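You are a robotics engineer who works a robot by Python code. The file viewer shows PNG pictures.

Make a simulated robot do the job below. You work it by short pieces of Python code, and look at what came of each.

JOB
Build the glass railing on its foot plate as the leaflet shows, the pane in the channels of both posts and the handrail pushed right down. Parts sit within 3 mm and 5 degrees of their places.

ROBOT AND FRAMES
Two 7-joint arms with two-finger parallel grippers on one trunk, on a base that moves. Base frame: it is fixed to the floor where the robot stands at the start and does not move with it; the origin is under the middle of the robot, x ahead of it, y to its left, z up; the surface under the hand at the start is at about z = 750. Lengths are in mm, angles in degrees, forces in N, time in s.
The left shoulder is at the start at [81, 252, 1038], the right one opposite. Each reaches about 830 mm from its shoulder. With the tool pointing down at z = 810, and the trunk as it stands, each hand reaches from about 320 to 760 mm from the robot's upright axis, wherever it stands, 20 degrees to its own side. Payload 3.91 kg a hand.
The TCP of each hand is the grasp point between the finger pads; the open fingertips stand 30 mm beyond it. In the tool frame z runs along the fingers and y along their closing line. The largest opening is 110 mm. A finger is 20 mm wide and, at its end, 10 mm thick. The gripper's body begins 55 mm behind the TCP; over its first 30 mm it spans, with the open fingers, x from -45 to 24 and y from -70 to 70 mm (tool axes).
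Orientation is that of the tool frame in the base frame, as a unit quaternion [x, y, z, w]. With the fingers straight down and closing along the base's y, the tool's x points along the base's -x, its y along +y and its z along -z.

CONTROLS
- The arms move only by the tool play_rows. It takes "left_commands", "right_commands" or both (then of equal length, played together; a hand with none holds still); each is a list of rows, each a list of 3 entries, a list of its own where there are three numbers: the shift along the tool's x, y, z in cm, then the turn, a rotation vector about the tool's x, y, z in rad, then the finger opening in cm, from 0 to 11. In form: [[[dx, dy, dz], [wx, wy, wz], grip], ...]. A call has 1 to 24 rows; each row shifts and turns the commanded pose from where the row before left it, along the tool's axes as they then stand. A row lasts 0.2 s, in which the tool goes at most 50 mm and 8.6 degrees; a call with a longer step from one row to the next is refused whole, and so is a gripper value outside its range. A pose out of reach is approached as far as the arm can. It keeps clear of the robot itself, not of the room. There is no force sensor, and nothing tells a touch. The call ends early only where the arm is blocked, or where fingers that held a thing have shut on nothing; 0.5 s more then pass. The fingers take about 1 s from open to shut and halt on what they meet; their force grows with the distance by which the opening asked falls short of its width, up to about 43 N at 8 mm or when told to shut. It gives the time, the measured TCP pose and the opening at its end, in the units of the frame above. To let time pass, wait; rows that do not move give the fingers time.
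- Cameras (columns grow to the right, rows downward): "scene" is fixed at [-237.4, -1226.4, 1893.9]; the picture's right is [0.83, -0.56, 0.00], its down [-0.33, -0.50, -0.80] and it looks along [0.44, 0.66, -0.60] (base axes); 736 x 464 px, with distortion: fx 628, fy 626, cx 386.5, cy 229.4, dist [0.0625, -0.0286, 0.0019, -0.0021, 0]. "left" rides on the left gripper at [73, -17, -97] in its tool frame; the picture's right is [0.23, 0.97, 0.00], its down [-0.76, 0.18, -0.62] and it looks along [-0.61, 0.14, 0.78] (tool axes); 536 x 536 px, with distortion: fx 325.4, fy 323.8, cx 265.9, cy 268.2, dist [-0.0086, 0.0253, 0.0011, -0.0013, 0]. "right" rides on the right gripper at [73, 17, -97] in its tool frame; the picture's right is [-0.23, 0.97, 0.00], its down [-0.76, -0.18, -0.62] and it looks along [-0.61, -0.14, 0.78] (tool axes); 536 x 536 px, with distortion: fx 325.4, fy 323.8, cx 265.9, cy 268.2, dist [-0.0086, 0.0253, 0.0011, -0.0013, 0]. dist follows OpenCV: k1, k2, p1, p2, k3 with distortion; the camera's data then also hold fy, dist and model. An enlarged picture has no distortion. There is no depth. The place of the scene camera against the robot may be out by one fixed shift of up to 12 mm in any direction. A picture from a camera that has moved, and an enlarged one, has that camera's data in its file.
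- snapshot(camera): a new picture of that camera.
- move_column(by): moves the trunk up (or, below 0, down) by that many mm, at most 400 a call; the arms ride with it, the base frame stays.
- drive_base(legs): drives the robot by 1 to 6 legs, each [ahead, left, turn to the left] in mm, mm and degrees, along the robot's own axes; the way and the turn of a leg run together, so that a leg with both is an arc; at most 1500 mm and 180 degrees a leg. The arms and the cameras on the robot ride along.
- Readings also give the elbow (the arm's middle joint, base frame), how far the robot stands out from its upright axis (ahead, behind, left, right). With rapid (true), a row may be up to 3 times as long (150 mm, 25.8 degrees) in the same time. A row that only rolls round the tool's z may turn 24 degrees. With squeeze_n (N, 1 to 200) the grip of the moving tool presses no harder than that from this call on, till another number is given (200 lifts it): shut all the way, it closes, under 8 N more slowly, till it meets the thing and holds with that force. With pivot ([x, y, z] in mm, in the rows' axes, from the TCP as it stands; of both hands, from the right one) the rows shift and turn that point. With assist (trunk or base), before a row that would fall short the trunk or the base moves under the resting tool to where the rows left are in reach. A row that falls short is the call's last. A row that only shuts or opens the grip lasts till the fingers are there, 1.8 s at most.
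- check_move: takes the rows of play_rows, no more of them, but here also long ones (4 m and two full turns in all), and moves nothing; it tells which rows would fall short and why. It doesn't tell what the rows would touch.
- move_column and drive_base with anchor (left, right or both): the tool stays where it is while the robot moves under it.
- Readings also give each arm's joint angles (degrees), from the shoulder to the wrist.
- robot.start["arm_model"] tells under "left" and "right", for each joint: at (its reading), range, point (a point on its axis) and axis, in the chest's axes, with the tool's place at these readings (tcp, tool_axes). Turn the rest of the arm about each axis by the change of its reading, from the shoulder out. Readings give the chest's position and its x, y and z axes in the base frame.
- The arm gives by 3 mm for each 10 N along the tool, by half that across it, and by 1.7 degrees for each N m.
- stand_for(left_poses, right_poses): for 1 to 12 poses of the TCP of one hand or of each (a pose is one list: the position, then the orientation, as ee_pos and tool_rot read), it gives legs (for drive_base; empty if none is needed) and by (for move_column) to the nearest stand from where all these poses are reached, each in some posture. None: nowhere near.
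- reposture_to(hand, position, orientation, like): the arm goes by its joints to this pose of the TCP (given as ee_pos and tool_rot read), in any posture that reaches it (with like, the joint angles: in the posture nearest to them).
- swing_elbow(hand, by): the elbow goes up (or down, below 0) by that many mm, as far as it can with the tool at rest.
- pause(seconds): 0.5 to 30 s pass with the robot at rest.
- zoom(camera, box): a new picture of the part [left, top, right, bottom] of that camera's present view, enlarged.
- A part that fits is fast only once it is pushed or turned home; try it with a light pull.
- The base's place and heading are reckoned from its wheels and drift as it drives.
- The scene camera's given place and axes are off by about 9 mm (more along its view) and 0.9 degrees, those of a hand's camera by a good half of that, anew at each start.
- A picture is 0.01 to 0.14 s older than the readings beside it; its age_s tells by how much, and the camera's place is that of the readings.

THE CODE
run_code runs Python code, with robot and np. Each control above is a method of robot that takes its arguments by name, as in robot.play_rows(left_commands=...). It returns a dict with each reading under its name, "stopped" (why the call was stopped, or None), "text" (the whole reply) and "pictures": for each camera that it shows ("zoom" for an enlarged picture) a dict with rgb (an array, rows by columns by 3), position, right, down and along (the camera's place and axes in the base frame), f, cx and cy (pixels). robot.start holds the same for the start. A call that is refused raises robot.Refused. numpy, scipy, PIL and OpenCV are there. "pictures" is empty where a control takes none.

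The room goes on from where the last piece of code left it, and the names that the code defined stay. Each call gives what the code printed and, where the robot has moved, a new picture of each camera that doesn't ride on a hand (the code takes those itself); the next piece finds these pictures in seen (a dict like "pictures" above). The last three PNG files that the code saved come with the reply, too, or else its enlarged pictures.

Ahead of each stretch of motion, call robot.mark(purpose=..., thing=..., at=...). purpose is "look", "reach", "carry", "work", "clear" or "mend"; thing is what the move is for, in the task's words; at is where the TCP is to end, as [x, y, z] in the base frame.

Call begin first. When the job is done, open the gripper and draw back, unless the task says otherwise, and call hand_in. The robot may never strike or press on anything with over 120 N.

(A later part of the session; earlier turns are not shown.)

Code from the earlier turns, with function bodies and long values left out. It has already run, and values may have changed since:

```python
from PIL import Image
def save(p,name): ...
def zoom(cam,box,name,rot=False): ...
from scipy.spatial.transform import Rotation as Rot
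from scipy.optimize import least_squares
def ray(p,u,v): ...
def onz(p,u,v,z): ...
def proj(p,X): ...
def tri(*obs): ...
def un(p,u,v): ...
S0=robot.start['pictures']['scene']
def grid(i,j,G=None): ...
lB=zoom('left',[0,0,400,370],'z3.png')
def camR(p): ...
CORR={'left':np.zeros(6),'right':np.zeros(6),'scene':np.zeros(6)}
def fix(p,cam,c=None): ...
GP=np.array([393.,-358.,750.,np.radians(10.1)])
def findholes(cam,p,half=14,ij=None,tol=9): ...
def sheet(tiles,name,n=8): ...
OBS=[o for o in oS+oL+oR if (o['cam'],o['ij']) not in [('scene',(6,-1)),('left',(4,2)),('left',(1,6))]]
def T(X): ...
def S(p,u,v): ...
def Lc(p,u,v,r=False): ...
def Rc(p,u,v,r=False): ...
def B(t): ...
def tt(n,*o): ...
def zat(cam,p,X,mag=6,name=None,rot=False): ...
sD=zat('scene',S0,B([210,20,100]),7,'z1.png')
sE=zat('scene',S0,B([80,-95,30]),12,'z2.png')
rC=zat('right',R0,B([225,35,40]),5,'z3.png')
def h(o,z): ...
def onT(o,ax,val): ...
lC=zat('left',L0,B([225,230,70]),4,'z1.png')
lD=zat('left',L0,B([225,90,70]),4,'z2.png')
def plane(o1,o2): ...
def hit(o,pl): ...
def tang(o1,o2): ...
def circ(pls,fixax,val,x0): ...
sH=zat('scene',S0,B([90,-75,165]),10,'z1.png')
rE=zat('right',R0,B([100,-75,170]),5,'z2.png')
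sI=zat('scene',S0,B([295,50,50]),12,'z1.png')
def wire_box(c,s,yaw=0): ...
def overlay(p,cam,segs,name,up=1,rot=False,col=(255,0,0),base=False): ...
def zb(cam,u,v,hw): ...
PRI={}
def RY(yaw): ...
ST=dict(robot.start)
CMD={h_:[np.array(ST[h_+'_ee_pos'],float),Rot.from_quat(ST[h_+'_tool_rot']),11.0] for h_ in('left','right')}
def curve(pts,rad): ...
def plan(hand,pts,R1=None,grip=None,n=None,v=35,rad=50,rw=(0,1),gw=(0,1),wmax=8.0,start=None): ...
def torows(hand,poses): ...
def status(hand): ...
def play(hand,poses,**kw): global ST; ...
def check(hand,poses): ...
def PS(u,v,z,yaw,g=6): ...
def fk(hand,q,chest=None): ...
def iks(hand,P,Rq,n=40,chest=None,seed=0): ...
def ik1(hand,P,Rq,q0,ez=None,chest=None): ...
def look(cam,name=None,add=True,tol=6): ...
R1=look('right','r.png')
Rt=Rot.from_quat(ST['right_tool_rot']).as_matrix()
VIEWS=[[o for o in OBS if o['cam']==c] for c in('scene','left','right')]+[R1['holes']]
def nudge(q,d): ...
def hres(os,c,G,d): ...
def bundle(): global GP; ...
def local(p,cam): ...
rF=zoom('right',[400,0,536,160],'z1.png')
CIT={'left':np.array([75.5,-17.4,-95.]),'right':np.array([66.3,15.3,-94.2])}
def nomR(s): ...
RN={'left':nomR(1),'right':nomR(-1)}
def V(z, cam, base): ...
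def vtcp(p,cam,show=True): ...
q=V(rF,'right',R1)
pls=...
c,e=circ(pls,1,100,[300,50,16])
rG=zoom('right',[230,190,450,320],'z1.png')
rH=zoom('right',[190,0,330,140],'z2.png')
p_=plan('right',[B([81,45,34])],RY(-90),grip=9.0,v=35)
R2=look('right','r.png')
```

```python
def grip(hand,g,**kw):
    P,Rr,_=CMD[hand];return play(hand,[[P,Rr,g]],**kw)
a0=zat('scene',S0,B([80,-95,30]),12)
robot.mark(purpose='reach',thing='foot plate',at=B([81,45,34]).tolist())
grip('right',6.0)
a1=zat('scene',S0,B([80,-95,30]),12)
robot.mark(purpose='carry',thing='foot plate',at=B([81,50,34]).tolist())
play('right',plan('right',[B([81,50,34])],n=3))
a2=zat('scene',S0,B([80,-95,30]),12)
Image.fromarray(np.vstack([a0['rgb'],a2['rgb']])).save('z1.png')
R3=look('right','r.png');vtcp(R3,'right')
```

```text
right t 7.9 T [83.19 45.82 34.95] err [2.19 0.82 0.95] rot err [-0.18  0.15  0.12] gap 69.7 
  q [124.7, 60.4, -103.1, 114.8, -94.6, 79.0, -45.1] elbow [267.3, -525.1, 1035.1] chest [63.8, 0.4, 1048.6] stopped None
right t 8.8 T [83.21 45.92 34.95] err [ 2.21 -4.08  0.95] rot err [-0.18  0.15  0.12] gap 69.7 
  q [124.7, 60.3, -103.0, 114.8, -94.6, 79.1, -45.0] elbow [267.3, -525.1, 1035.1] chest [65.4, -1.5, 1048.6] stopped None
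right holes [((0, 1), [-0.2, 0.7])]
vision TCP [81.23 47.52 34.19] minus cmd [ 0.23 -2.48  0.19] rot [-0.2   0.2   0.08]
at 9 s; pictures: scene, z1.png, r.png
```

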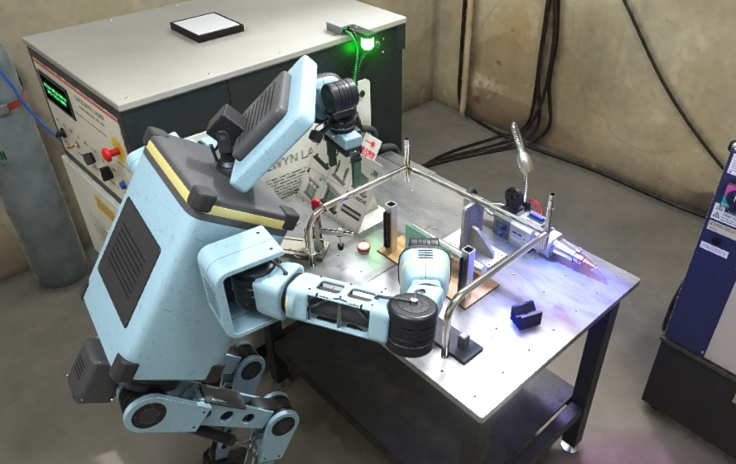

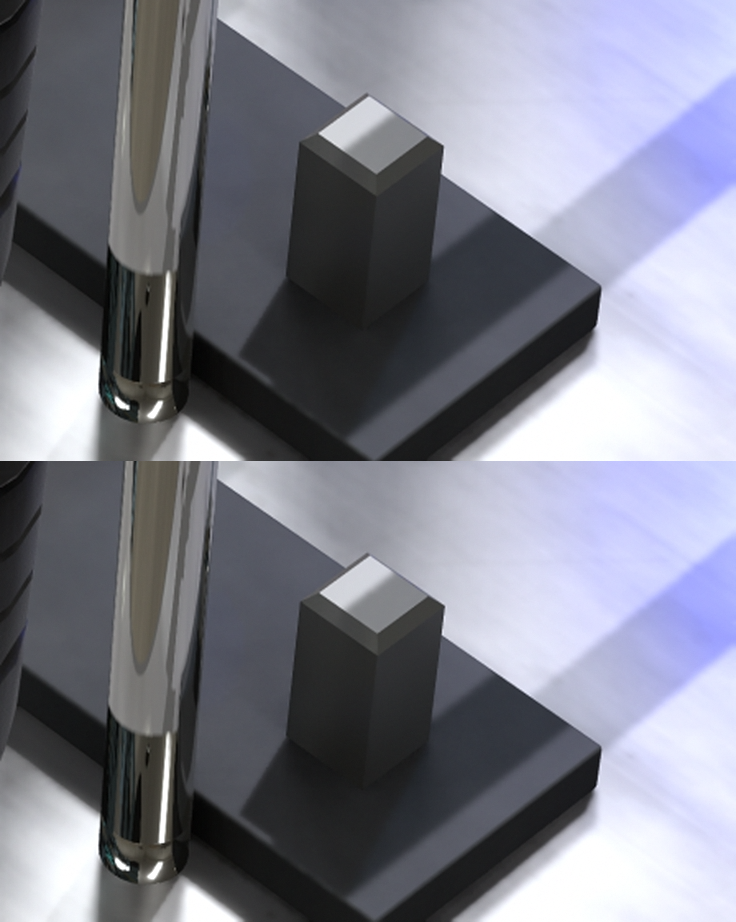

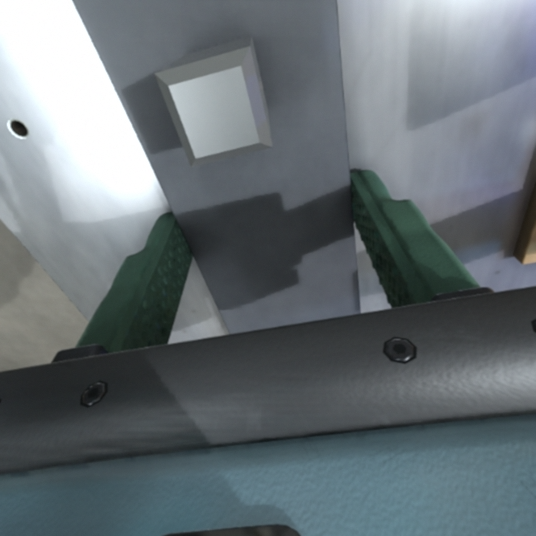

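```python
robot.mark(purpose='carry',thing='foot plate',at=B([81,46,42]).tolist())
play('right',plan('right',[B([81,46,42.5])],n=3))
a3=zat('scene',S0,B([80,-95,30]),12)
Image.fromarray(np.vstack([a0['rgb'],a3['rgb']])).save('z1.png')
R4=look('right','r.png');vtcp(R4,'right');print(ST['text'])
lF=zoom('left',[0,0,120,120],'z2.png')
```

```text
right t 9.8 T [80.6  44.95 36.85] err [-0.4  -1.05 -5.65] rot err [0.48 0.04 0.12] gap 69.7 
  q [124.8, 60.8, -102.6, 115.0, -94.1, 79.0, -45.5] elbow [268.3, -525.3, 1033.7] chest [65.8, -1.3, 1048.5] stopped None
right holes [((0, 1), [-1.1, 0.3])]
vision TCP [80.84 46.92 37.42] minus cmd [-0.16  0.92 -5.08] rot [0.47 0.12 0.06]
t: 9.8
left_ee_pos: [432.6, 1.5, 1073.0]
left_tool_rot: [0.0, 1.0, 0.0, 0.0]
left_finger_gap: 109.9
left_joint angles: [136.8, 9.0, -65.7, 92.5, 105.5, -115.1, 89.8]
left_elbow: [403.6, 277.1, 1126.8]
right_ee_pos: [467.2, -299.6, 785.8]
right_tool_rot: [0.643, 0.766, 0.003, -0.003]
right_finger_gap: 69.7
right_joint angles: [124.8, 60.8, -102.6, 115.0, -94.1, 79.0, -45.5]
right_elbow: [268.3, -525.3, 1033.7]
right joints allow a turn about the tool's z of: [210.0, -120.0]
trunk travel left (down, up): [-299.0, 215.0]
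robot x, y, heading: [1.7, -0.8, 0.2]
stands out: [528.0, 315.0, 344.0, 600.0]
chest position: [65.8, -1.3, 1048.5]
chest axes: [[0.8321, 0.0003, -0.5546], [-0.0001, 1.0, 0.0005], [0.5546, -0.0004, 0.8321]]
at 10 s; pictures: scene, z1.png, r.png, z2.png
```

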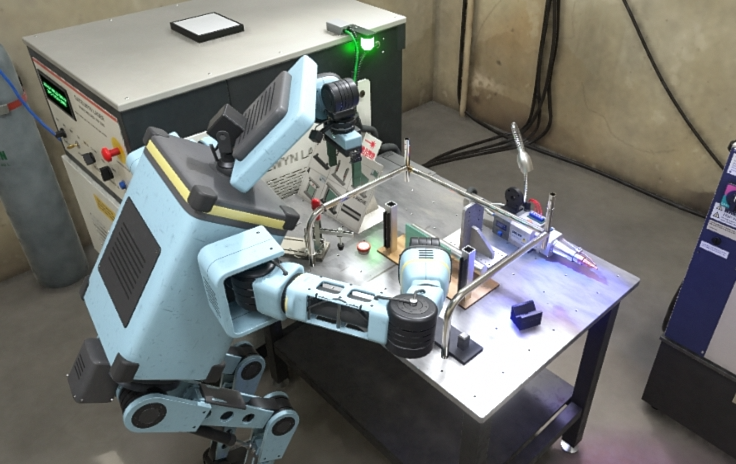

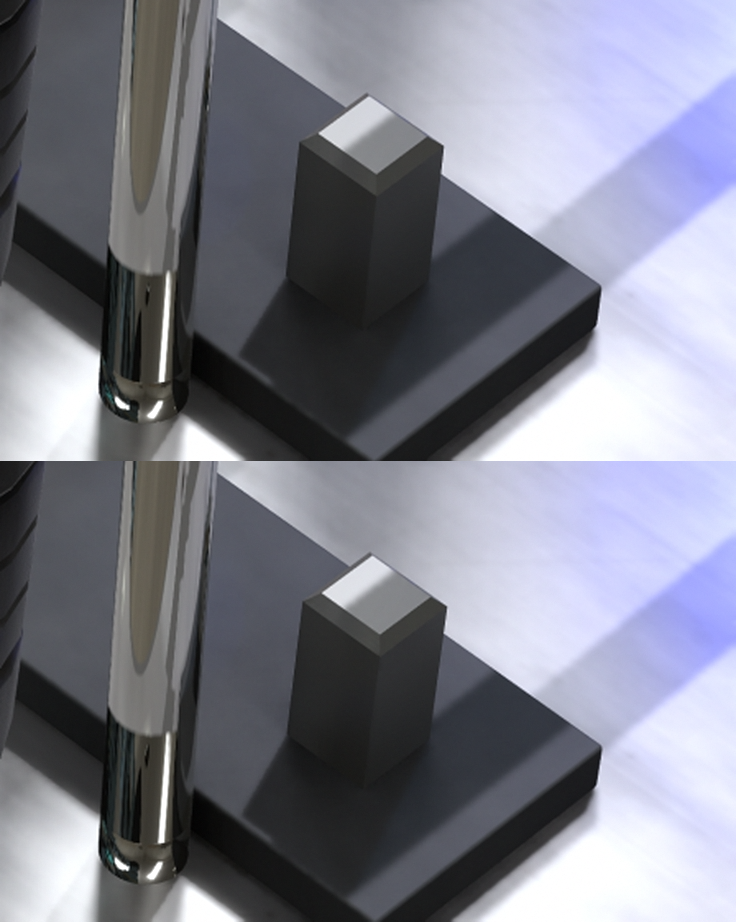

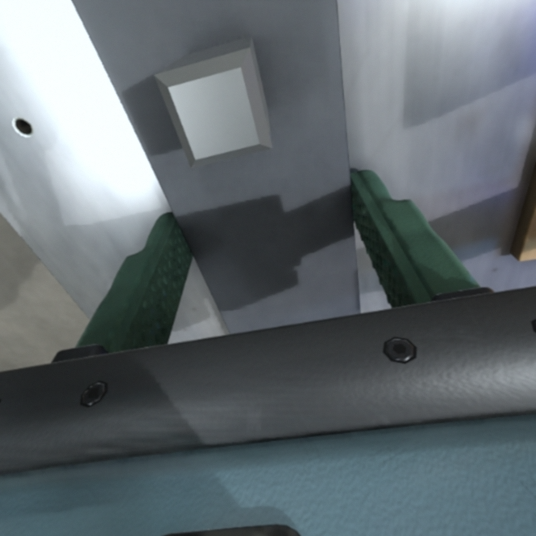

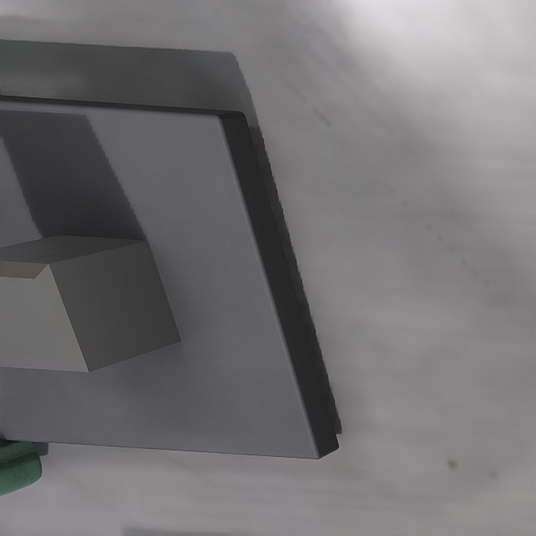

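```python
cl=np.array([h((V(rH,'right',R1),*q),54.3) for q in [(181,73),(255,52),(273,144),(201,165)]]);cr=np.array([h((V(rG,'right',R1),*q),54.3) for q in [(135,203),(169,196),(173,222),(139,229)]])
cs=np.array([h(S(sE,*q),54.3) for q in [(366,93),(318,132),(375,173),(424,133)]])
print(cl,cl.mean(0),cr.mean(0),cs.mean(0))
C0=(cl.mean(0)+(cr.mean(0)+cs.mean(0))/2)/2;print('plate start centre',C0)
TH=28.7
def Rz(a): return Rot.from_euler('z',a,degrees=True)
cur=T(CMD['right'][0]);off=np.array([80.8,46.6,0])-[C0[0],C0[1],0]
tgt=np.array([C0[0],C0[1]+48.3,0])+Rz(TH).apply(off)+(cur-[80.8,46.6,0])*[1,1,0];print(tgt)
robot.mark(purpose='carry',thing='foot plate',at=B(tgt+[0,0,34]).tolist())
p_=plan('right',[B([cur[0]+1,cur[1]+1,51]),B(tgt+[0,0,51]),B(tgt+[0,0,45])],RY(-90+TH),n=10,rad=6,rw=(.15,.9))
play('right',p_)
R5=look('right','r.png');vtcp(R5,'right');L2=look('left','l.png')
```

```text
[[ 75.03 106.29  54.3 ]
 [ 90.06 106.13  54.3 ]
 [ 90.02  91.02  54.3 ]
 [ 74.82  90.97  54.3 ]] [82.48 98.61 54.3 ] [ 82.73 -90.4   54.3 ] [ 81.57 -92.5   54.3 ]
plate start centre [82.32  3.58 54.3 ]
[60.53 88.29  0.  ]
right t 12.2 T [60.11 88.2  46.35] err [-0.42 -0.09  1.35] rot err [-0.46 -0.16 -0.36] gap 69.7 
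  q [126.4, 57.9, -103.1, 122.2, -95.0, 80.5, -63.6] elbow [280.9, -518.1, 1041.0] chest [65.0, 0.0, 1048.5] stopped None
right holes []
vision TCP [60.7  88.65 46.53] minus cmd [0.17 0.37 1.53] rot [-0.48 -0.29 -0.25]
left holes [((1, 2), [0.0, 0.9]), ((1, 3), [0.2, 0.4]), ((1, 6), [0.8, 0.0]), ((2, 4), [-0.0, -0.4]), ((2, 6), [0.3, -1.1]), ((2, 7), [0.5, -1.3]), ((3, 4), [-0.6, -0.3]), ((4, 3), [-1.5, -0.1]), ((4, 4), [-1.3, -0.7]), ((5, 2), [-2.2, 0.3]), ((5, 3), [-2.2, -0.3]), ((5, 4), [-1.8, -0.8]), ((6, 5), [-2.3, -1.7])]
at 12 s; pictures: scene, r.png, l.png
```

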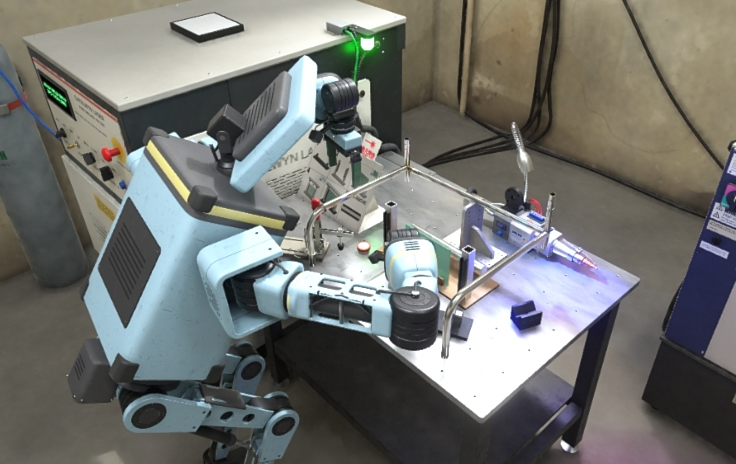

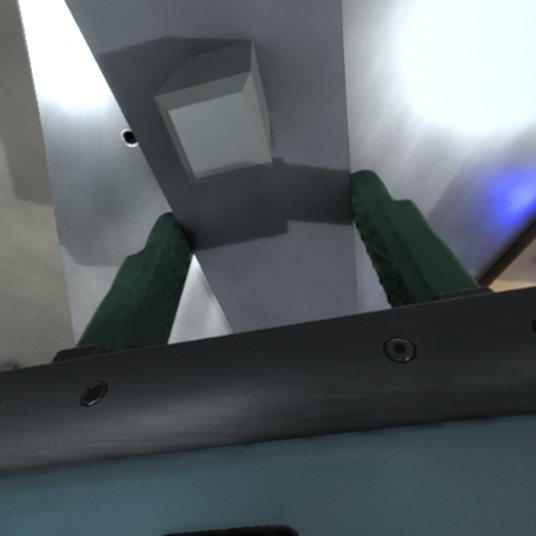

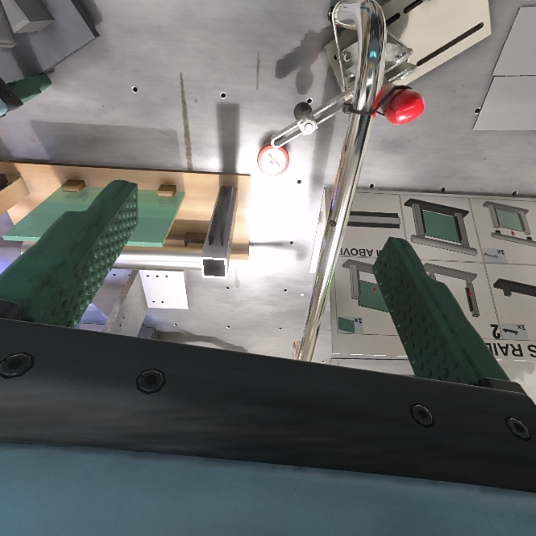

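```python
play('right',plan('right',[B(tgt+[0,0,34.3])],n=3))
L3=look('left');local(L3,'left');lG=zoom('left',[0,0,120,120],'z1.png')
a4=zat('scene',S0,B([140,-50,20]),12,'z2.png')
R6=look('right','r.png');vtcp(R6,'right')
```

```text
right t 13.1 T [59.52 87.18 35.15] err [-1.   -1.1   0.85] rot err [-0.56 -0.11 -0.26] gap 69.7 
  q [125.2, 57.7, -103.5, 121.8, -96.2, 79.6, -63.9] elbow [285.1, -514.2, 1039.2] chest [64.7, 0.1, 1048.5] stopped None
left holes [((1, 2), [-1.0, 0.2]), ((1, 3), [-0.9, -0.2]), ((1, 6), [-0.5, -0.2]), ((2, 4), [-1.0, -0.7]), ((2, 5), [-0.9, -1.0]), ((2, 6), [-0.8, -1.3]), ((2, 7), [-0.7, -1.6]), ((3, 4), [-1.5, -0.6]), ((4, 3), [-2.1, -0.5]), ((4, 4), [-2.0, -0.9]), ((5, 1), [4.8, -5.1]), ((5, 2), [-2.4, -0.3]), ((5, 3), [-2.6, -0.6]), ((5, 4), [-2.5, -1.1]), ((6, 5), [-2.9, -1.6])]
local [ 0.04 -0.65  0.61  0.11 -0.09  0.1 ] rms 1.07
right holes [((0, 1), [0.2, 0.4]), ((1, 1), [-2.7, 1.0])]
vision TCP [61.01 89.2  35.91] minus cmd [0.48 0.91 1.61] rot [-0.53 -0.14 -0.1 ]
at 13 s; pictures: scene, z1.png, z2.png, r.png
```

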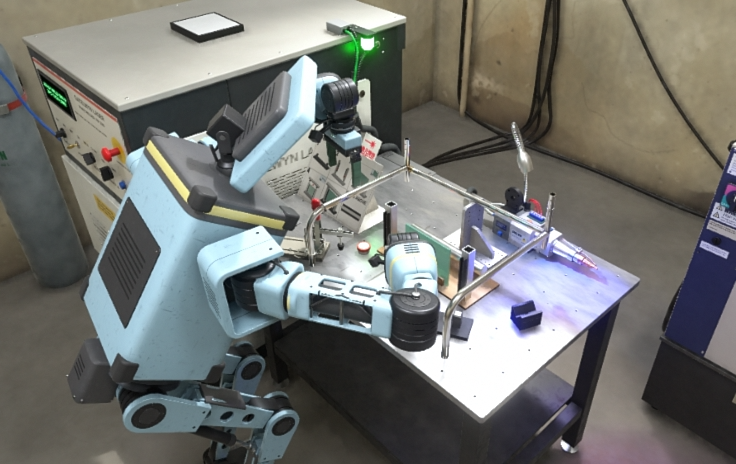

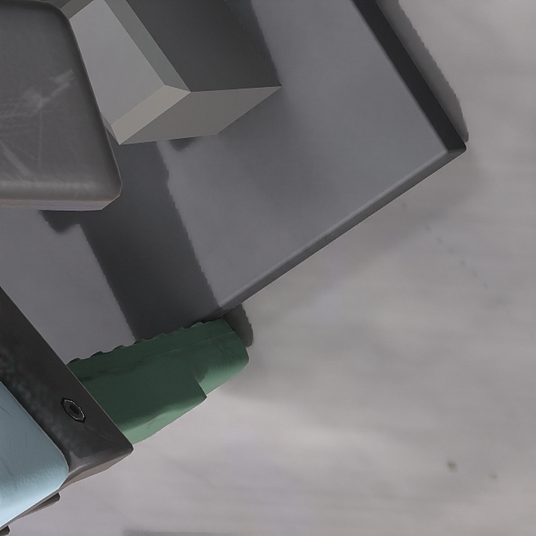

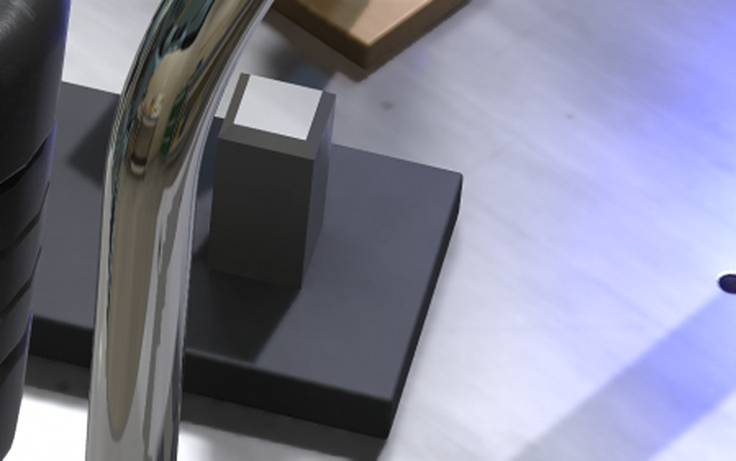

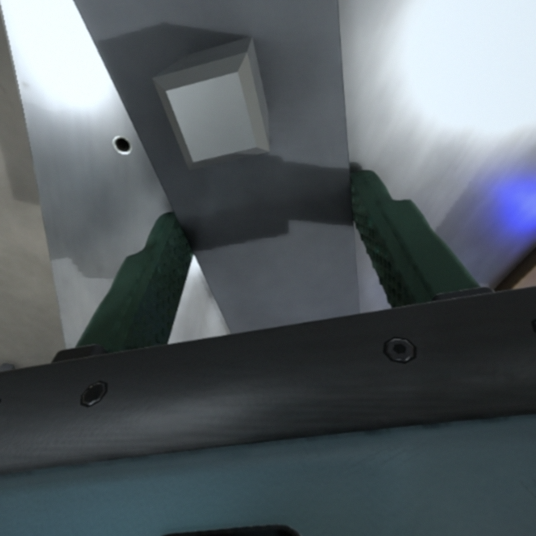

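```python
def local(p,cam,drop=0.6):
    os=list(p['holes'])
    while True:
        s=least_squares(lambda d:np.r_[hres(os,CORR[cam],GP,d)/.12,d/[1,1,1,.15,.15,.15]],np.zeros(6),loss='soft_l1',f_scale=1)
        e=np.linalg.norm(s.fun[:-6].reshape(-1,2)*.12,axis=1)
        if e.max()>drop and len(os)>1: os.pop(int(e.argmax()))
        else: break
    p['holes']=os;print('local',s.x,'n',len(os),'max',e.max().round(2));p['d']=s.x;return s.x
local(L3,'left');q=V(lG,'left',L3)
ZS=53.1
cr=np.array([h(S(a4,*u),ZS) for u in [(249,77),(321,89),(308,140),(234,125)]]);print(cr,cr.mean(0))
a=h((q,166,85),ZS)-Rz(28.5).apply([7.55,7.55,0]);b=h((q,281,87),12)-Rz(28.5).apply([10,10,0]);c_=h((q,449,151),12)-Rz(28.5).apply([35,35,0]);print(a,b,c_)
SL=(a+b+c_)/3;SR=cr.mean(0);d=SL-SR;C0=np.array([82.6,3.6,0])
print('centre',(SL+SR)/2,'moved',np.linalg.norm(((SL+SR)/2-C0)[:2]),'yaw',np.degrees(np.arctan2(-d[0],d[1])),'spacing',np.linalg.norm(d[:2]))
q=V(rG,'right',R1)
pls=[tang(S(sH,392,136),S(sH,598,0)),tang(S(sH,400,231),S(sH,735,13)),tang(Rc(rE,240,299),Rc(rE,338,457)),tang(Rc(rE,300,245),Rc(rE,409,445)),tang((q,250,324),(q,495,277)),tang((q,250,378),(q,530,329))]
print('tube at u=150',circ(pls,0,150,[-75,172,10]))
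```

```text
local [ 0.01  0.1   1.14  0.02 -0.07  0.08] n 13 max 0.17
[[129.02 -24.08  53.1 ]
 [137.15 -36.72  53.1 ]
 [123.91 -44.86  53.1 ]
 [116.17 -31.46  53.1 ]] [126.56 -34.28  53.1 ]
[ 36.82 133.25  53.1 ] [ 36.86 132.69  12.  ] [ 36.45 133.09  12.  ]
centre [81.64 49.36 39.4 ] moved 45.77458867385135 yaw 28.24043824041038 spacing 189.89458820030495
tube at u=150 (array([-74.76, 171.4 ,   9.18]), array([ 0.57,  0.8 , -0.64,  0.01, -0.64, -0.09]))
at 13 s; pictures: none, as the robot has not moved
```

```python
tg2=np.array([59.85,91.2,0])
robot.mark(purpose='carry',thing='foot plate',at=B(tg2+[0,0,34]).tolist())
play('right',[PS(tgt[0],tgt[1]+.5,39.5,-90+TH+.2),PS(tg2[0],tg2[1],40.5,-90+TH+1.0),PS(tg2[0],tg2[1],39,-90+TH+1.0),PS(tg2[0],tg2[1],34.3,-90+TH+1.0)])
L4=look('left');local(L4,'left');lG=zoom('left',[0,0,120,120],'z1.png')
a4=zat('scene',S0,B([140,-50,20]),12,'z2.png')
```

```text
right t 14.4 T [59.06 90.92 35.35] err [-0.79 -0.28  1.05] rot err [-0.66 -0.32 -0.38] gap 69.7 
  q [125.8, 57.4, -104.2, 122.1, -96.2, 79.3, -64.0] elbow [284.1, -518.0, 1037.3] chest [65.1, -0.1, 1048.3] stopped None
left holes [((1, 2), [-1.0, 0.1]), ((1, 3), [-0.8, -0.2]), ((1, 6), [-0.5, -0.2]), ((2, 4), [-1.0, -0.7]), ((2, 5), [-0.9, -1.0]), ((2, 6), [-0.7, -1.2]), ((2, 7), [-0.6, -1.4]), ((3, 4), [-1.4, -0.7]), ((4, 3), [-2.0, -0.5]), ((4, 4), [-1.9, -0.9]), ((5, 1), [4.9, -5.4]), ((5, 2), [-2.3, -0.4]), ((5, 3), [-2.5, -0.6]), ((5, 4), [-2.4, -1.1]), ((6, 5), [-2.8, -1.8])]
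local [-0.03  0.12  0.93  0.03 -0.08  0.08] n 13 max 0.16
at 14 s; pictures: scene, z1.png, z2.png
```

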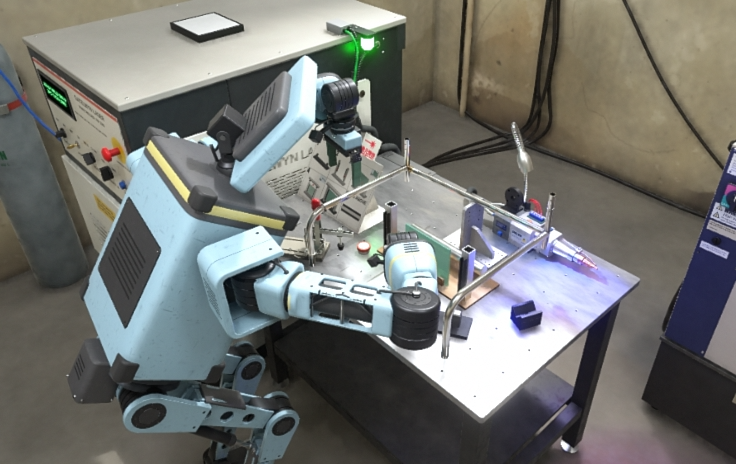

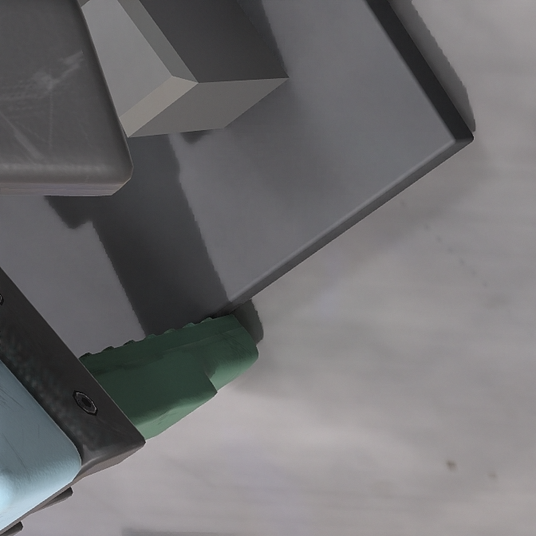

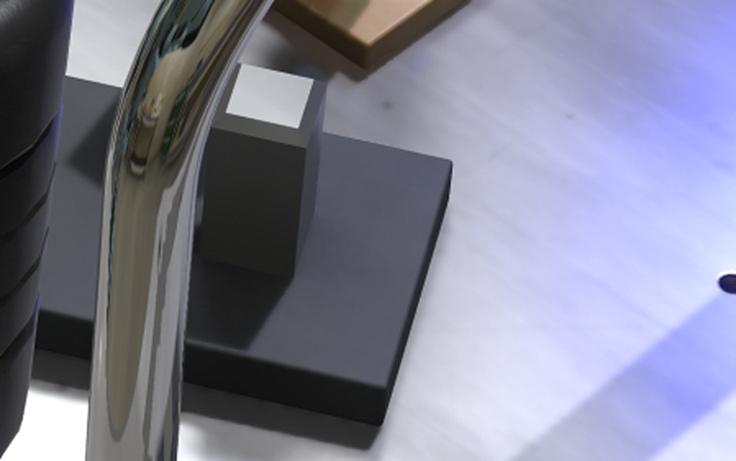

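```python
q=V(lG,'left',L4)
cr=np.array([h(S(a4,*u),ZS) for u in [(241,65),(313,78),(299,128),(226,113)]]);print(cr.mean(0))
a=h((q,172,76),ZS)-Rz(29).apply([7.55,7.55,0]);b=h((q,289,77),12)-Rz(29).apply([10,10,0]);c_=h((q,457,141),12)-Rz(29).apply([35,35,0]);print(a,b,c_)
SL=(a+b+c_)/3;SR=cr.mean(0);d=SL-SR
print('centre',(SL+SR)/2,'moved',np.linalg.norm(((SL+SR)/2-C0)[:2]),'yaw',np.degrees(np.arctan2(-d[0],d[1])),'spacing',np.linalg.norm(d[:2]))
check('right',[PS(60,91,200,-61),PS(221,24,230,0),PS(221,24,160,0),PS(221,24,230,0),PS(128,-30,230,-61),PS(128,-30,164,-61),PS(128,-30,230,-61),PS(221,305,230,-180),PS(221,305,160,-180),PS(221,305,230,-180),PS(35,135,230,-61),PS(35,135,164,-61),PS(222,165,240,-90),PS(222,165,130,-90),PS(82,52,320,-62),PS(82,52,160,-62),PS(305,165,200,-90),PS(305,165,55,-90)])
check('left',[PS(150,305,280,-90),PS(221,305,240,-180),PS(221,305,160,-180),PS(221,305,230,-180),PS(35,135,230,-61),PS(35,135,164,-61)])
for name,ps in dict(a=PS(221,305,160,-180),b=PS(35,135,230,-61),c=PS(35,135,164,-61)).items():
    o=iks('left',ps[0],ps[1],20);print(name)
    for q_,e,m in o[::max(1,len(o)//5)]: print('  ',q_.round(0),e.round(0),round(m))
```

```text
[127.93 -30.79  53.1 ]
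[ 35.65 135.09  53.1 ] [ 35.34 135.11  12.  ] [ 35.14 135.32  12.  ]
centre [81.66 52.19 39.4 ] moved 48.60080761221391 yaw 29.14765815133095 spacing 190.02765768627364
every row is in reach
left hand would fall short: row 5, 6 (row 5: the arm would meet the robot's body; short by 107.0 mm and 51.0 degrees; no clear posture reaches the last pose from here; it does with the base -71.0 mm ahead and -71.0 to the left; it does with the tool turned by [-23.0, -19.0, 0.0] degrees about the base axes; with assist the robot looks for a place from which the rows are in reach)
a
   [ 114.    1.  -62.   72.   70. -112. -105.] [412. 229. 993.] 3
   [ 120.    3.  -72.   72. -100.  105.   76.] [ 415.  242. 1022.] 10
   [121.   4. -74.  72. -98. 104.  77.] [ 416.  244. 1029.] 11
   [ 149.    1. -119.   72.  -55.   73.   70.] [ 388.  229. 1169.] 21
   [ 156.   -5. -131.   72.  -41.   67.   63.] [ 371.  203. 1198.] 14
b
c
at 14 s; pictures: scene
```

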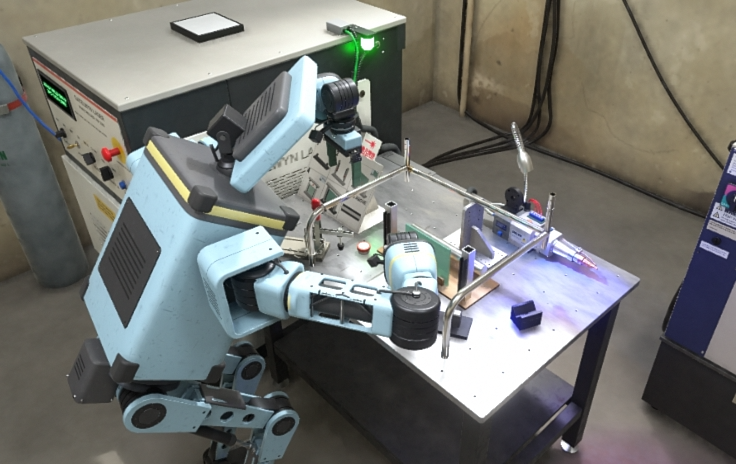

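```python
robot.mark(purpose='clear',thing='foot plate',at=B([60,91,60]).tolist())
grip('right',8.4)
robot.mark(purpose='reach',thing='right post',at=B([222.3,24.9,153]).tolist())
p_=plan('right',[B([59.85,91.2,235]),B([222.3,24.9,235]),B([222.3,24.9,212])],RY(0),grip=5.0,rad=[90,20],rw=(.15,.95),gw=(.3,1),n=19)
play('right',p_)
R7=look('right','r.png');local(R7,'right');vtcp(R7,'right')
a5=zat('scene',S0,B([82,52,30]),5.5,'z2.png')
```

```text
right t 14.9 T [60.46 89.66 35.55] err [ 0.61 -1.54  1.25] rot err [ 0.15  0.05 -0.13] gap 83.8 
  q [125.5, 57.6, -104.0, 121.8, -95.9, 78.9, -64.8] elbow [284.6, -517.5, 1035.5] chest [64.7, 0.1, 1048.4] stopped None
right t 19.1 T [221.41  25.85 210.95] err [-0.89  0.95 -1.05] rot err [ 0.21  0.25 -0.1 ] gap 49.7 
  q [136.6, 40.6, -91.9, 75.3, -81.8, 98.9, -154.5] elbow [343.7, -448.0, 1100.3] chest [64.6, -0.3, 1048.9] stopped None
right holes [((2, -1), [-0.4, -1.2]), ((3, -1), [-0.2, -1.1]), ((4, 0), [-0.2, -0.7])]
local [ 0.34  0.49 -0.56  0.09 -0.02 -0.05] n 3 max 0.03
vision TCP [222.44  24.61 211.08] minus cmd [ 0.14 -0.29 -0.92] rot [ 0.3   0.19 -0.06]
at 19 s; pictures: scene, r.png, z2.png
```

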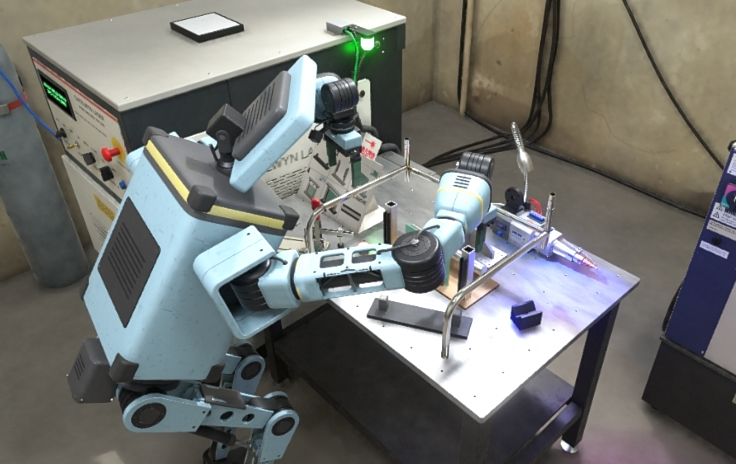

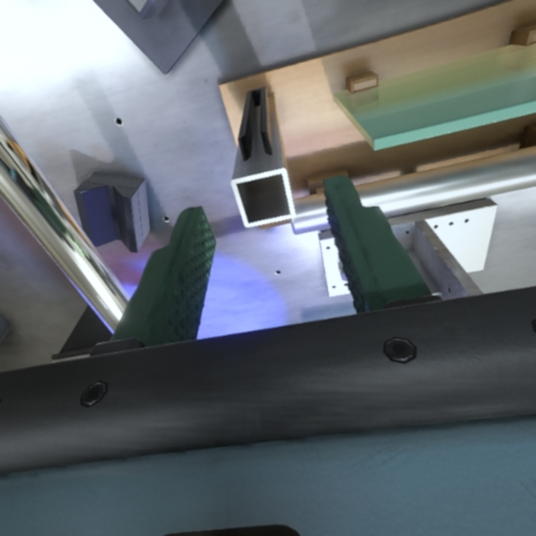

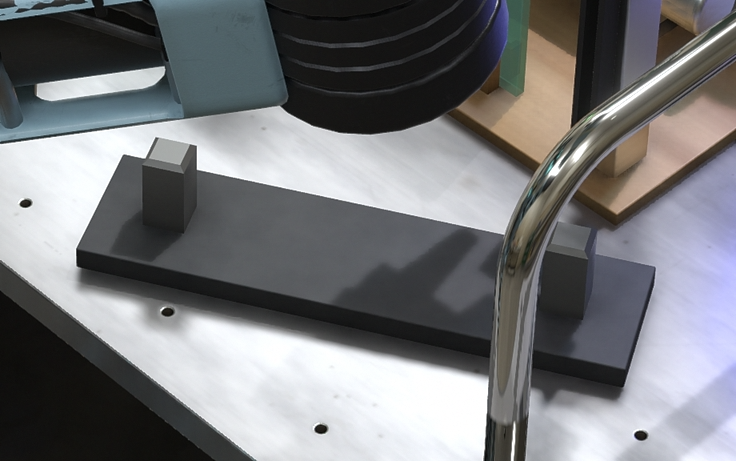

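```python
rI=zoom('right',[170,80,350,260],'z1.png')
rJ=zoom('right',[280,60,536,316],'z2.png')
L5=look('left');local(L5,'left');lG=zoom('left',[0,0,120,120],'z3.png')
print('stub L scene',np.mean([h(S(a5,*u),ZS) for u in [(161,139),(190,145),(180,165),(150,160)]],0))
```

```text
left holes [((1, 1), [-1.2, 0.5]), ((1, 2), [-1.0, 0.2]), ((1, 3), [-0.9, -0.1]), ((1, 6), [-0.6, -0.2]), ((2, 4), [-1.0, -0.7]), ((2, 5), [-0.9, -1.0]), ((2, 6), [-0.8, -1.3]), ((2, 7), [-0.7, -1.5]), ((3, 4), [-1.6, -0.7]), ((4, 3), [-2.1, -0.4]), ((4, 4), [-2.0, -0.8]), ((5, 1), [4.8, -5.2]), ((5, 2), [-2.5, -0.2]), ((5, 3), [-2.7, -0.6]), ((5, 4), [-2.5, -1.0]), ((6, 5), [-3.1, -1.7])]
local [ 0.    0.1   1.14  0.02 -0.07  0.08] n 14 max 0.14
stub L scene [ 35.43 135.26  53.1 ]
at 19 s; pictures: z1.png, z2.png, z3.png
```

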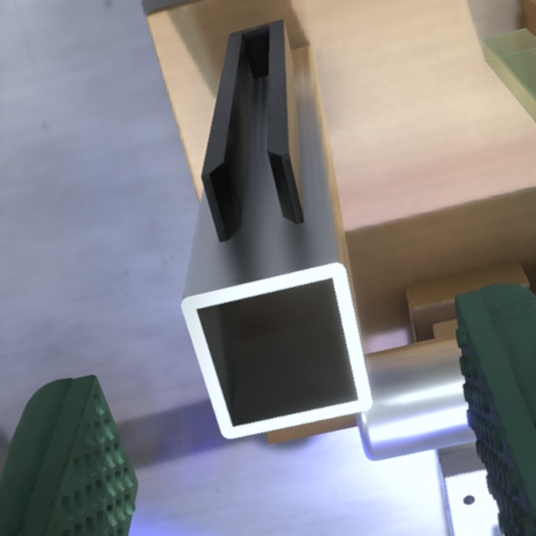

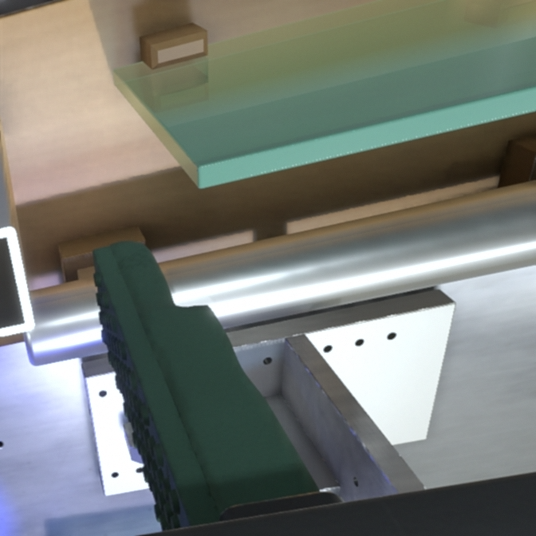

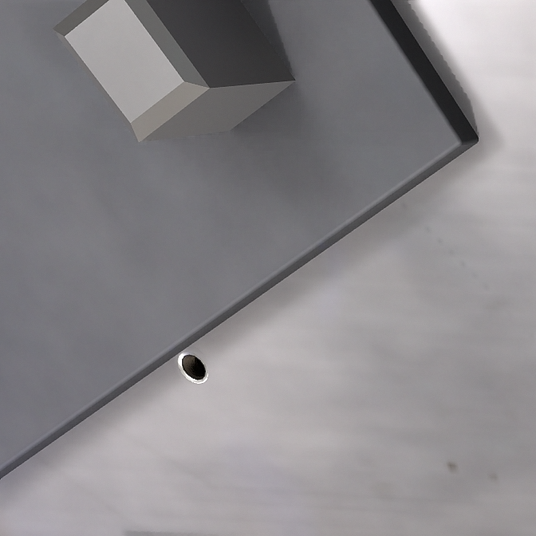

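```python
q=V(rI,'right',R7);pc=np.array([h((q,*u),168) for u in [(196,308),(333,277),(358,400),(232,427)]]);print('post R inner',pc,pc.mean(0))
ql=V(lG,'left',L5);sl=np.array([h((ql,*u),ZS) for u in [(184,81),(131,123),(64,37)]]);print('stub L',sl,(sl[0]+sl[2])/2)
tt('stubL corner',(ql,184,81),S(a5,161,139));tt('stubL corner',(ql,131,123),S(a5,190,145));tt('stubL corner',(ql,64,37),S(a5,180,165))
print(h((ql,294,79),12)-Rz(29).apply([10,10,0]),h((ql,462,143),12)-Rz(29).apply([35,35,0]))
q2=V(rJ,'right',R7)
tt('pane near top',(q2,196,166),S(sD,261,70),Lc(lD,14,365));tt('pane far top',(q2,200,188),S(sD,269,64),Lc(lD,22,381))
print(h((q2,535,87),133.5),h((q2,535,110),133.5))
pls=[tang(Lc(lC,280,386),Lc(lC,420,391)),tang(S(sI,352,115),S(sI,478,192)),tang(S(sI,338,268),S(sI,410,311)),tang(S(sI,65,103),S(sI,165,165)),tang(Rc(rC,335,393),Rc(rC,484,350)),tang((V(rF,'right',R1),474,0),(V(rF,'right',R1),444,175)),tang((q2,200,253),(q2,530,182)),tang((q2,230,327),(q2,430,287))]
c,e=circ(pls,1,100,[300,50,16]);print('handrail u,z,r',c,e,'end',h((q,359,420),c[1]+14))
tt('bracket foot',(q2,304,335),Lc(lB,184,368));print(h((q2,304,335),12),h((q2,287,339),12),onT((q2,423,489),0,358),onT((q2,393,490),0,358))
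# fingertip corners at this opening, in the tool frame
P,Rt=vtcp(R7,'right',False)
for uv in [(96,375),(138,484),(455,295)]:
    o,d=ray(q,*uv);o=Rt.T@(o-P);d=Rt.T@d;print('tip',o+d*(30-o[2])/d[2])
```

```text
post R inner [[211.67  14.04 168.  ]
 [211.78  35.08 168.  ]
 [232.77  34.9  168.  ]
 [232.79  13.9  168.  ]] [222.26  24.48 168.  ]
stub L [[ 38.82 147.28  53.1 ]
 [ 46.32 134.11  53.1 ]
 [ 33.13 126.28  53.1 ]] [ 35.98 136.78  53.1 ]
stubL corner base [ 409.09 -206.91  800.52] T [ 39.22 146.23  51.56] [0.4, 0.4]
stubL corner base [ 418.3  -218.24  800.91] T [ 46.36 133.48  51.96] [0.0, 0.0]
stubL corner base [ 406.51 -227.8   801.66] T [ 33.1  126.08  52.71] [0.1, 0.1]
[ 35.2  135.96  12.  ] [ 35.03 136.25  12.  ]
pane near top base [ 597.57 -237.85  881.6 ] T [219.62  83.47 132.64] [0.4, 0.2, 0.2]
pane far top base [ 602.46 -236.58  881.9 ] T [224.66  83.87 132.94] [0.2, 0.1, 0.1]
[219.26 160.17 133.5 ] [224.64 161.51 133.5 ]
handrail u,z,r [301.27  50.83  15.93] [-2.01 -0.04  0.44  0.57 -0.3   1.29  0.01  0.04] end [296.48  30.59  64.83]
bracket foot base [ 718.86 -137.12  764.64] T [356.37 161.93  15.69] [0.2, 0.2]
[358.63 163.4   12.  ] [358.99 155.27  12.  ] [358.   162.31 124.87] [358.   152.85 122.95]
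tip [  9.54 -25.1   30.  ]
tip [ -9.61 -25.28  30.  ]
tip [ 9.62 26.26 30.  ]
at 19 s; pictures: none, as the robot has not moved
```

```python
CIT['right']=np.array([66.3,14.8,-94.2])
robot.mark(purpose='reach',thing='right post',at=B([222.2,24.5,154]).tolist())
p_=plan('right',[B([222.2,24.5,154])],n=4);p_.append([p_[-1][0],p_[-1][1],1.5])
play('right',p_)
R8=look('right','r.png');local(R8,'right');vtcp(R8,'right')
rK=zoom('right',[170,40,350,220],'z1.png')
a6=zat('scene',S0,B([210,20,60]),8,'z2.png')
```

```text
right t 20.9 T [223.87  24.21 155.55] err [ 1.67 -0.29  1.55] rot err [ 0.1   0.12 -0.1 ] gap 24.5 
  q [131.3, 41.9, -92.9, 77.9, -84.8, 93.4, -153.7] elbow [345.0, -452.5, 1072.4] chest [64.7, -0.2, 1048.9] stopped None
right holes [((2, -1), [-0.9, -1.1]), ((3, -1), [-0.7, -1.3]), ((4, -2), [-0.2, -1.4])]
local [ 1.01  0.76 -0.11  0.09  0.04 -0.05] n 3 max 0.19
vision TCP [223.24  24.45 154.05] minus cmd [ 1.04 -0.05  0.05] rot [ 0.15  0.11 -0.16]
at 21 s; pictures: scene, r.png, z1.png, z2.png
```

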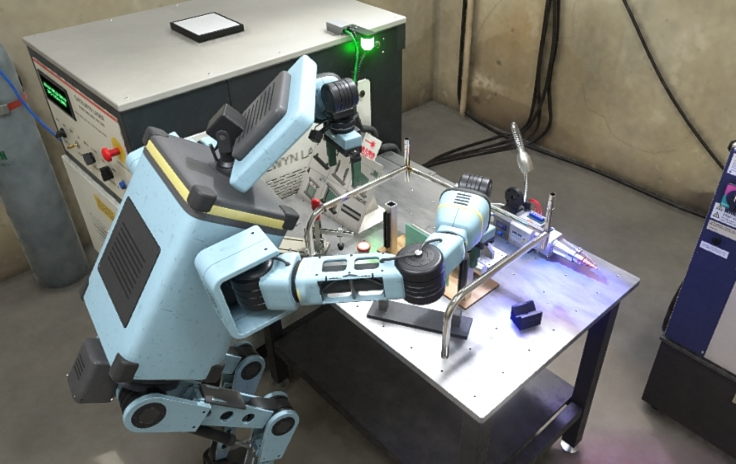

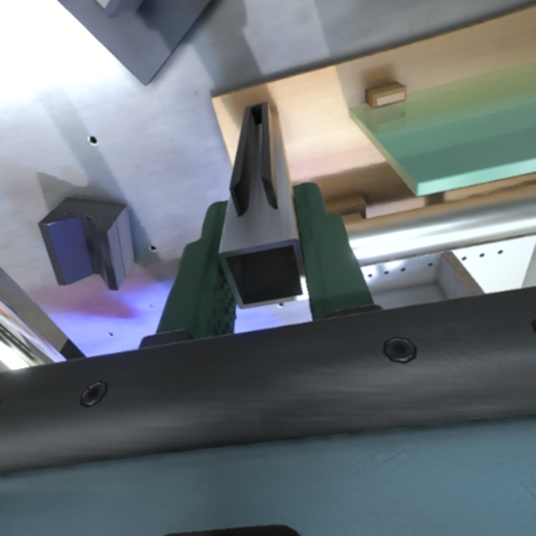

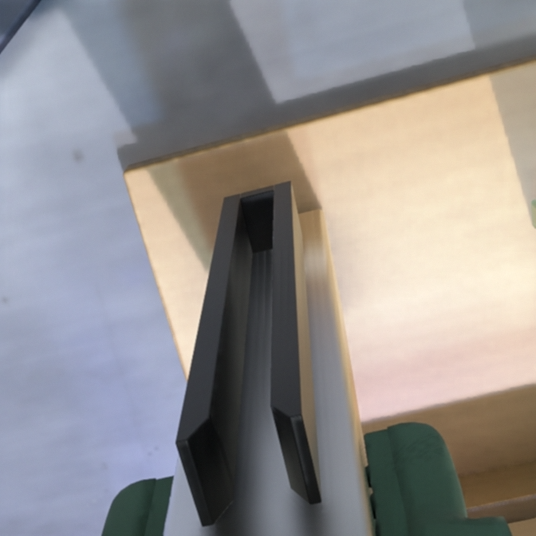

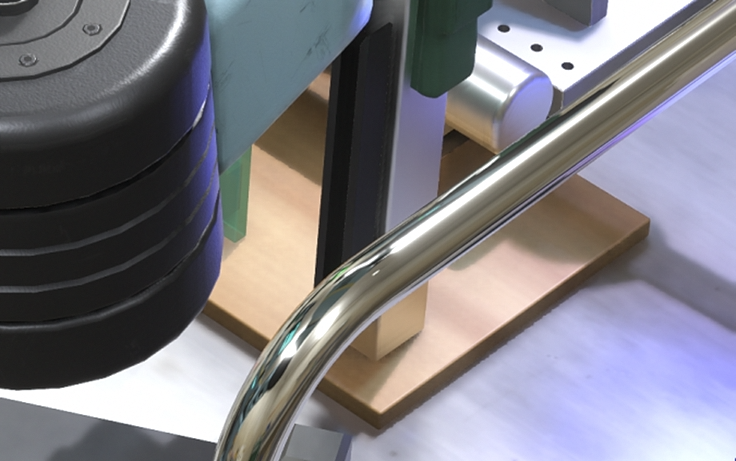

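```python
def TR(yaw): return Rz(np.degrees(GP[3])+yaw).as_matrix()
def hold(p,t,yaw=0):
    P,Rt=vtcp(p,'right',False);return Rt.T@(B(t)-P),Rt.T@TR(yaw)
def held(p,H,t=None,yaw=0):
    P,Rt=vtcp(p,'right',False);X=T(P+Rt@H[0]);Ro=TR(0).T@Rt@H[1]
    print('held at',X,'euler',Rot.from_matrix(Rz(-yaw).as_matrix()@Ro).as_euler('xyz',degrees=True),'' if t is None else ('off in plate axes',Rz(-yaw).apply(X-t)));return X,Ro
HP=hold(R8,[222.26,24.5,8]);print(HP[0])
YP=29.1;SR=np.array([127.95,-30.6,0]);SL=np.array([35.5,135.6,0])
def tcp_for(H,t,yaw):
    Rt=TR(yaw)@H[1].T;return B(t)-Rt@H[0],Rot.from_matrix(Rt)
P1,Q1=tcp_for(HP,SR+[0,0,60],YP);print(T(P1))
robot.mark(purpose='carry',thing='right post',at=(P1-[0,0,48]).tolist())
p_=plan('right',[CMD['right'][0]+[0,0,72],P1+[0,0,20],P1],Q1,rad=[22,18],rw=(.28,.95),n=16)
play('right',p_)
R9=look('right','r.png');local(R9,'right');vtcp(R9,'right');X,Ro=held(R9,HP,SR,YP)
rL=zoom('right',[170,40,350,220],'z1.png')
a7=zat('scene',S0,B(SR+[0,0,55]),12,'z2.png')
```

```text
[  0.77  -0.39 146.05]
[128.83 -30.17 206.05]
right t 23.9 T [150.09 -17.17 226.75] err [21.26 13.   20.7 ] rot err [ 0.12 -0.09 -8.67] gap 24.5 
  q [123.2, 52.7, -67.1, 90.5, -89.8, 112.6, -172.3] elbow [305.3, -500.2, 1046.6] chest [64.4, 2.2, 1048.9] stopped None
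right holes [((1, -1), [-1.2, -0.5]), ((1, 1), [-0.6, -0.5]), ((1, 2), [-1.1, -1.0]), ((2, -2), [-1.3, -0.3]), ((2, -1), [-1.4, -0.5]), ((3, -2), [-1.5, -0.2]), ((3, -1), [-1.6, -0.4]), ((4, -2), [-1.6, -0.1]), ((5, -2), [-2.0, -0.1])]
local [ 0.84  0.64  0.5   0.03 -0.03 -0.01] n 8 max 0.12
vision TCP [150.31 -16.91 225.57] minus cmd [21.48 13.25 19.52] rot [ 0.06  0.09 -8.64]
held at [149.19 -17.02  79.52] euler [ 0.1   0.04 -8.64] ('off in plate axes', array([25.17,  1.54, 79.52]))
at 24 s; pictures: scene, r.png, z1.png, z2.png
```

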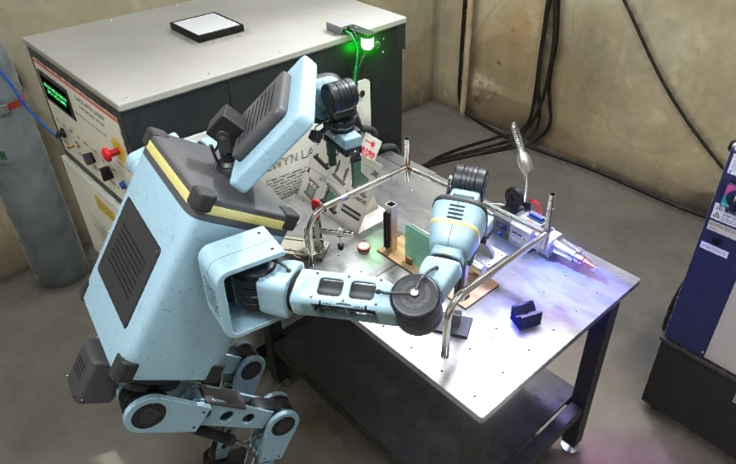

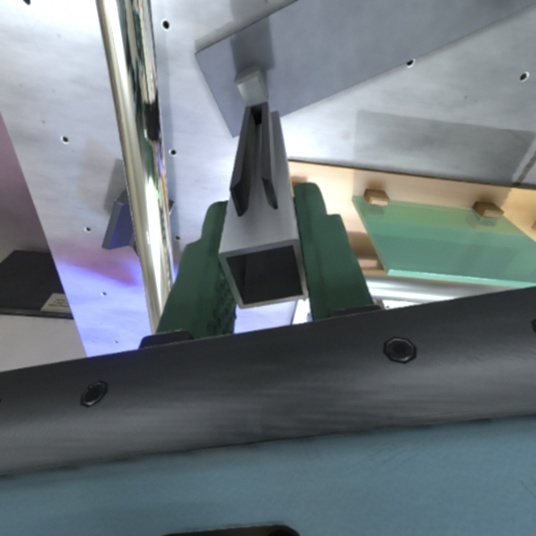

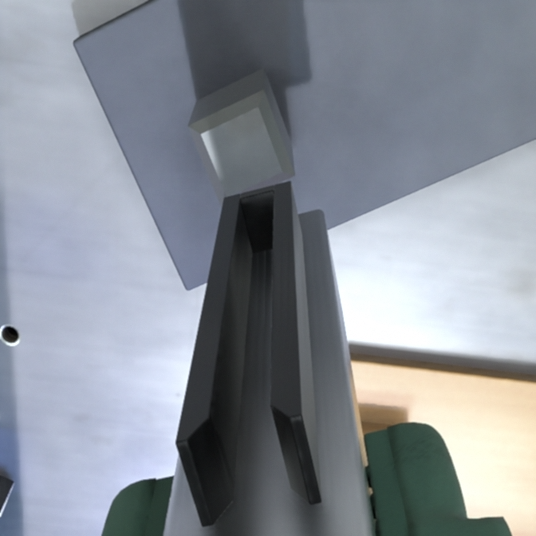

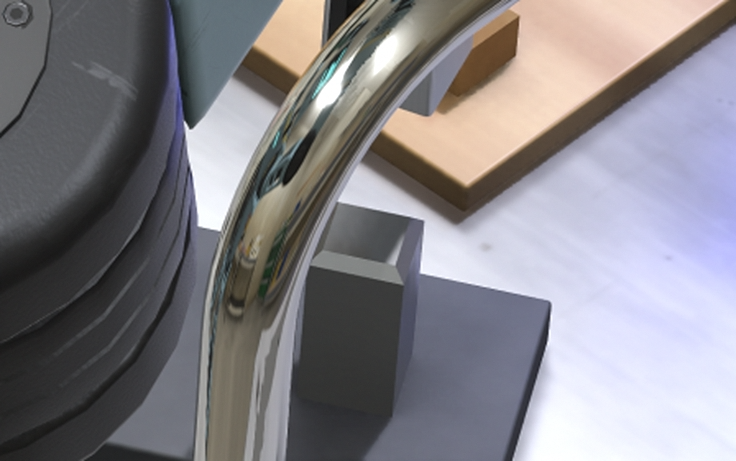

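```python
print(ST['text'])
for i,(P,Q,g) in enumerate(p_): print(i+1,T(P),np.degrees((Q*RY(0).inv()).as_rotvec()))
```

```text
t: 23.9
left_ee_pos: [432.5, 2.0, 1073.2]
left_tool_rot: [0.0, 1.0, 0.0, 0.0]
left_finger_gap: 109.9
left_joint angles: [136.8, 8.9, -65.6, 92.4, 105.6, -115.2, 89.8]
left_elbow: [400.5, 278.7, 1125.4]
right_ee_pos: [546.3, -348.9, 975.7]
right_tool_rot: [-0.26, 0.966, 0.002, 0.0]
right_finger_gap: 24.5
right_joint angles: [123.2, 52.7, -67.1, 90.5, -89.8, 112.6, -172.3]
right_elbow: [305.3, -500.2, 1046.6]
right hand out of reach, approached as far as the arm can: row 12 (row 12: joint 7 at its end (1 is at the shoulder); short by 7.0 mm and 2.0 degrees)
right joints allow a turn about the tool's z of: [340.0, 0.0]
trunk travel left (down, up): [-299.0, 215.0]
robot x, y, heading: [1.7, -0.9, 0.2]
stands out: [600.0, 316.0, 344.0, 576.0]
chest position: [64.4, 2.2, 1048.9]
chest axes: [[0.8319, -0.0001, -0.555], [0.0, 1.0, -0.0001], [0.555, 0.0, 0.8319]]
1 [222.2   24.5  155.93] [0. 0. 0.]
2 [222.2   24.5  161.71] [0. 0. 0.]
3 [222.2   24.5  171.35] [0. 0. 0.]
4 [222.2   24.5  184.85] [0. 0. 0.]
5 [222.2   24.5  200.27] [0.   0.   0.18]
6 [220.39  23.44 215.42] [0.01 0.01 1.55]
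7 [210.54  17.67 224.97] [0.02 0.02 4.26]
8 [197.3    9.92 226.01] [0.03 0.04 7.85]
9 [183.99   2.13 226.02] [ 0.05  0.06 11.45]
10 [170.68  -5.66 226.03] [ 0.06  0.08 15.05]
11 [157.37 -13.45 226.03] [ 0.08  0.09 18.65]
12 [144.06 -21.25 226.03] [ 0.09  0.11 22.25]
13 [133.2  -27.6  222.04] [ 0.11  0.13 25.69]
14 [129.32 -29.88 213.72] [ 0.12  0.14 27.97]
15 [128.83 -30.17 207.97] [ 0.12  0.15 28.91]
16 [128.83 -30.17 206.05] [ 0.12  0.15 28.94]
at 24 s; pictures: none, as the robot has not moved
```

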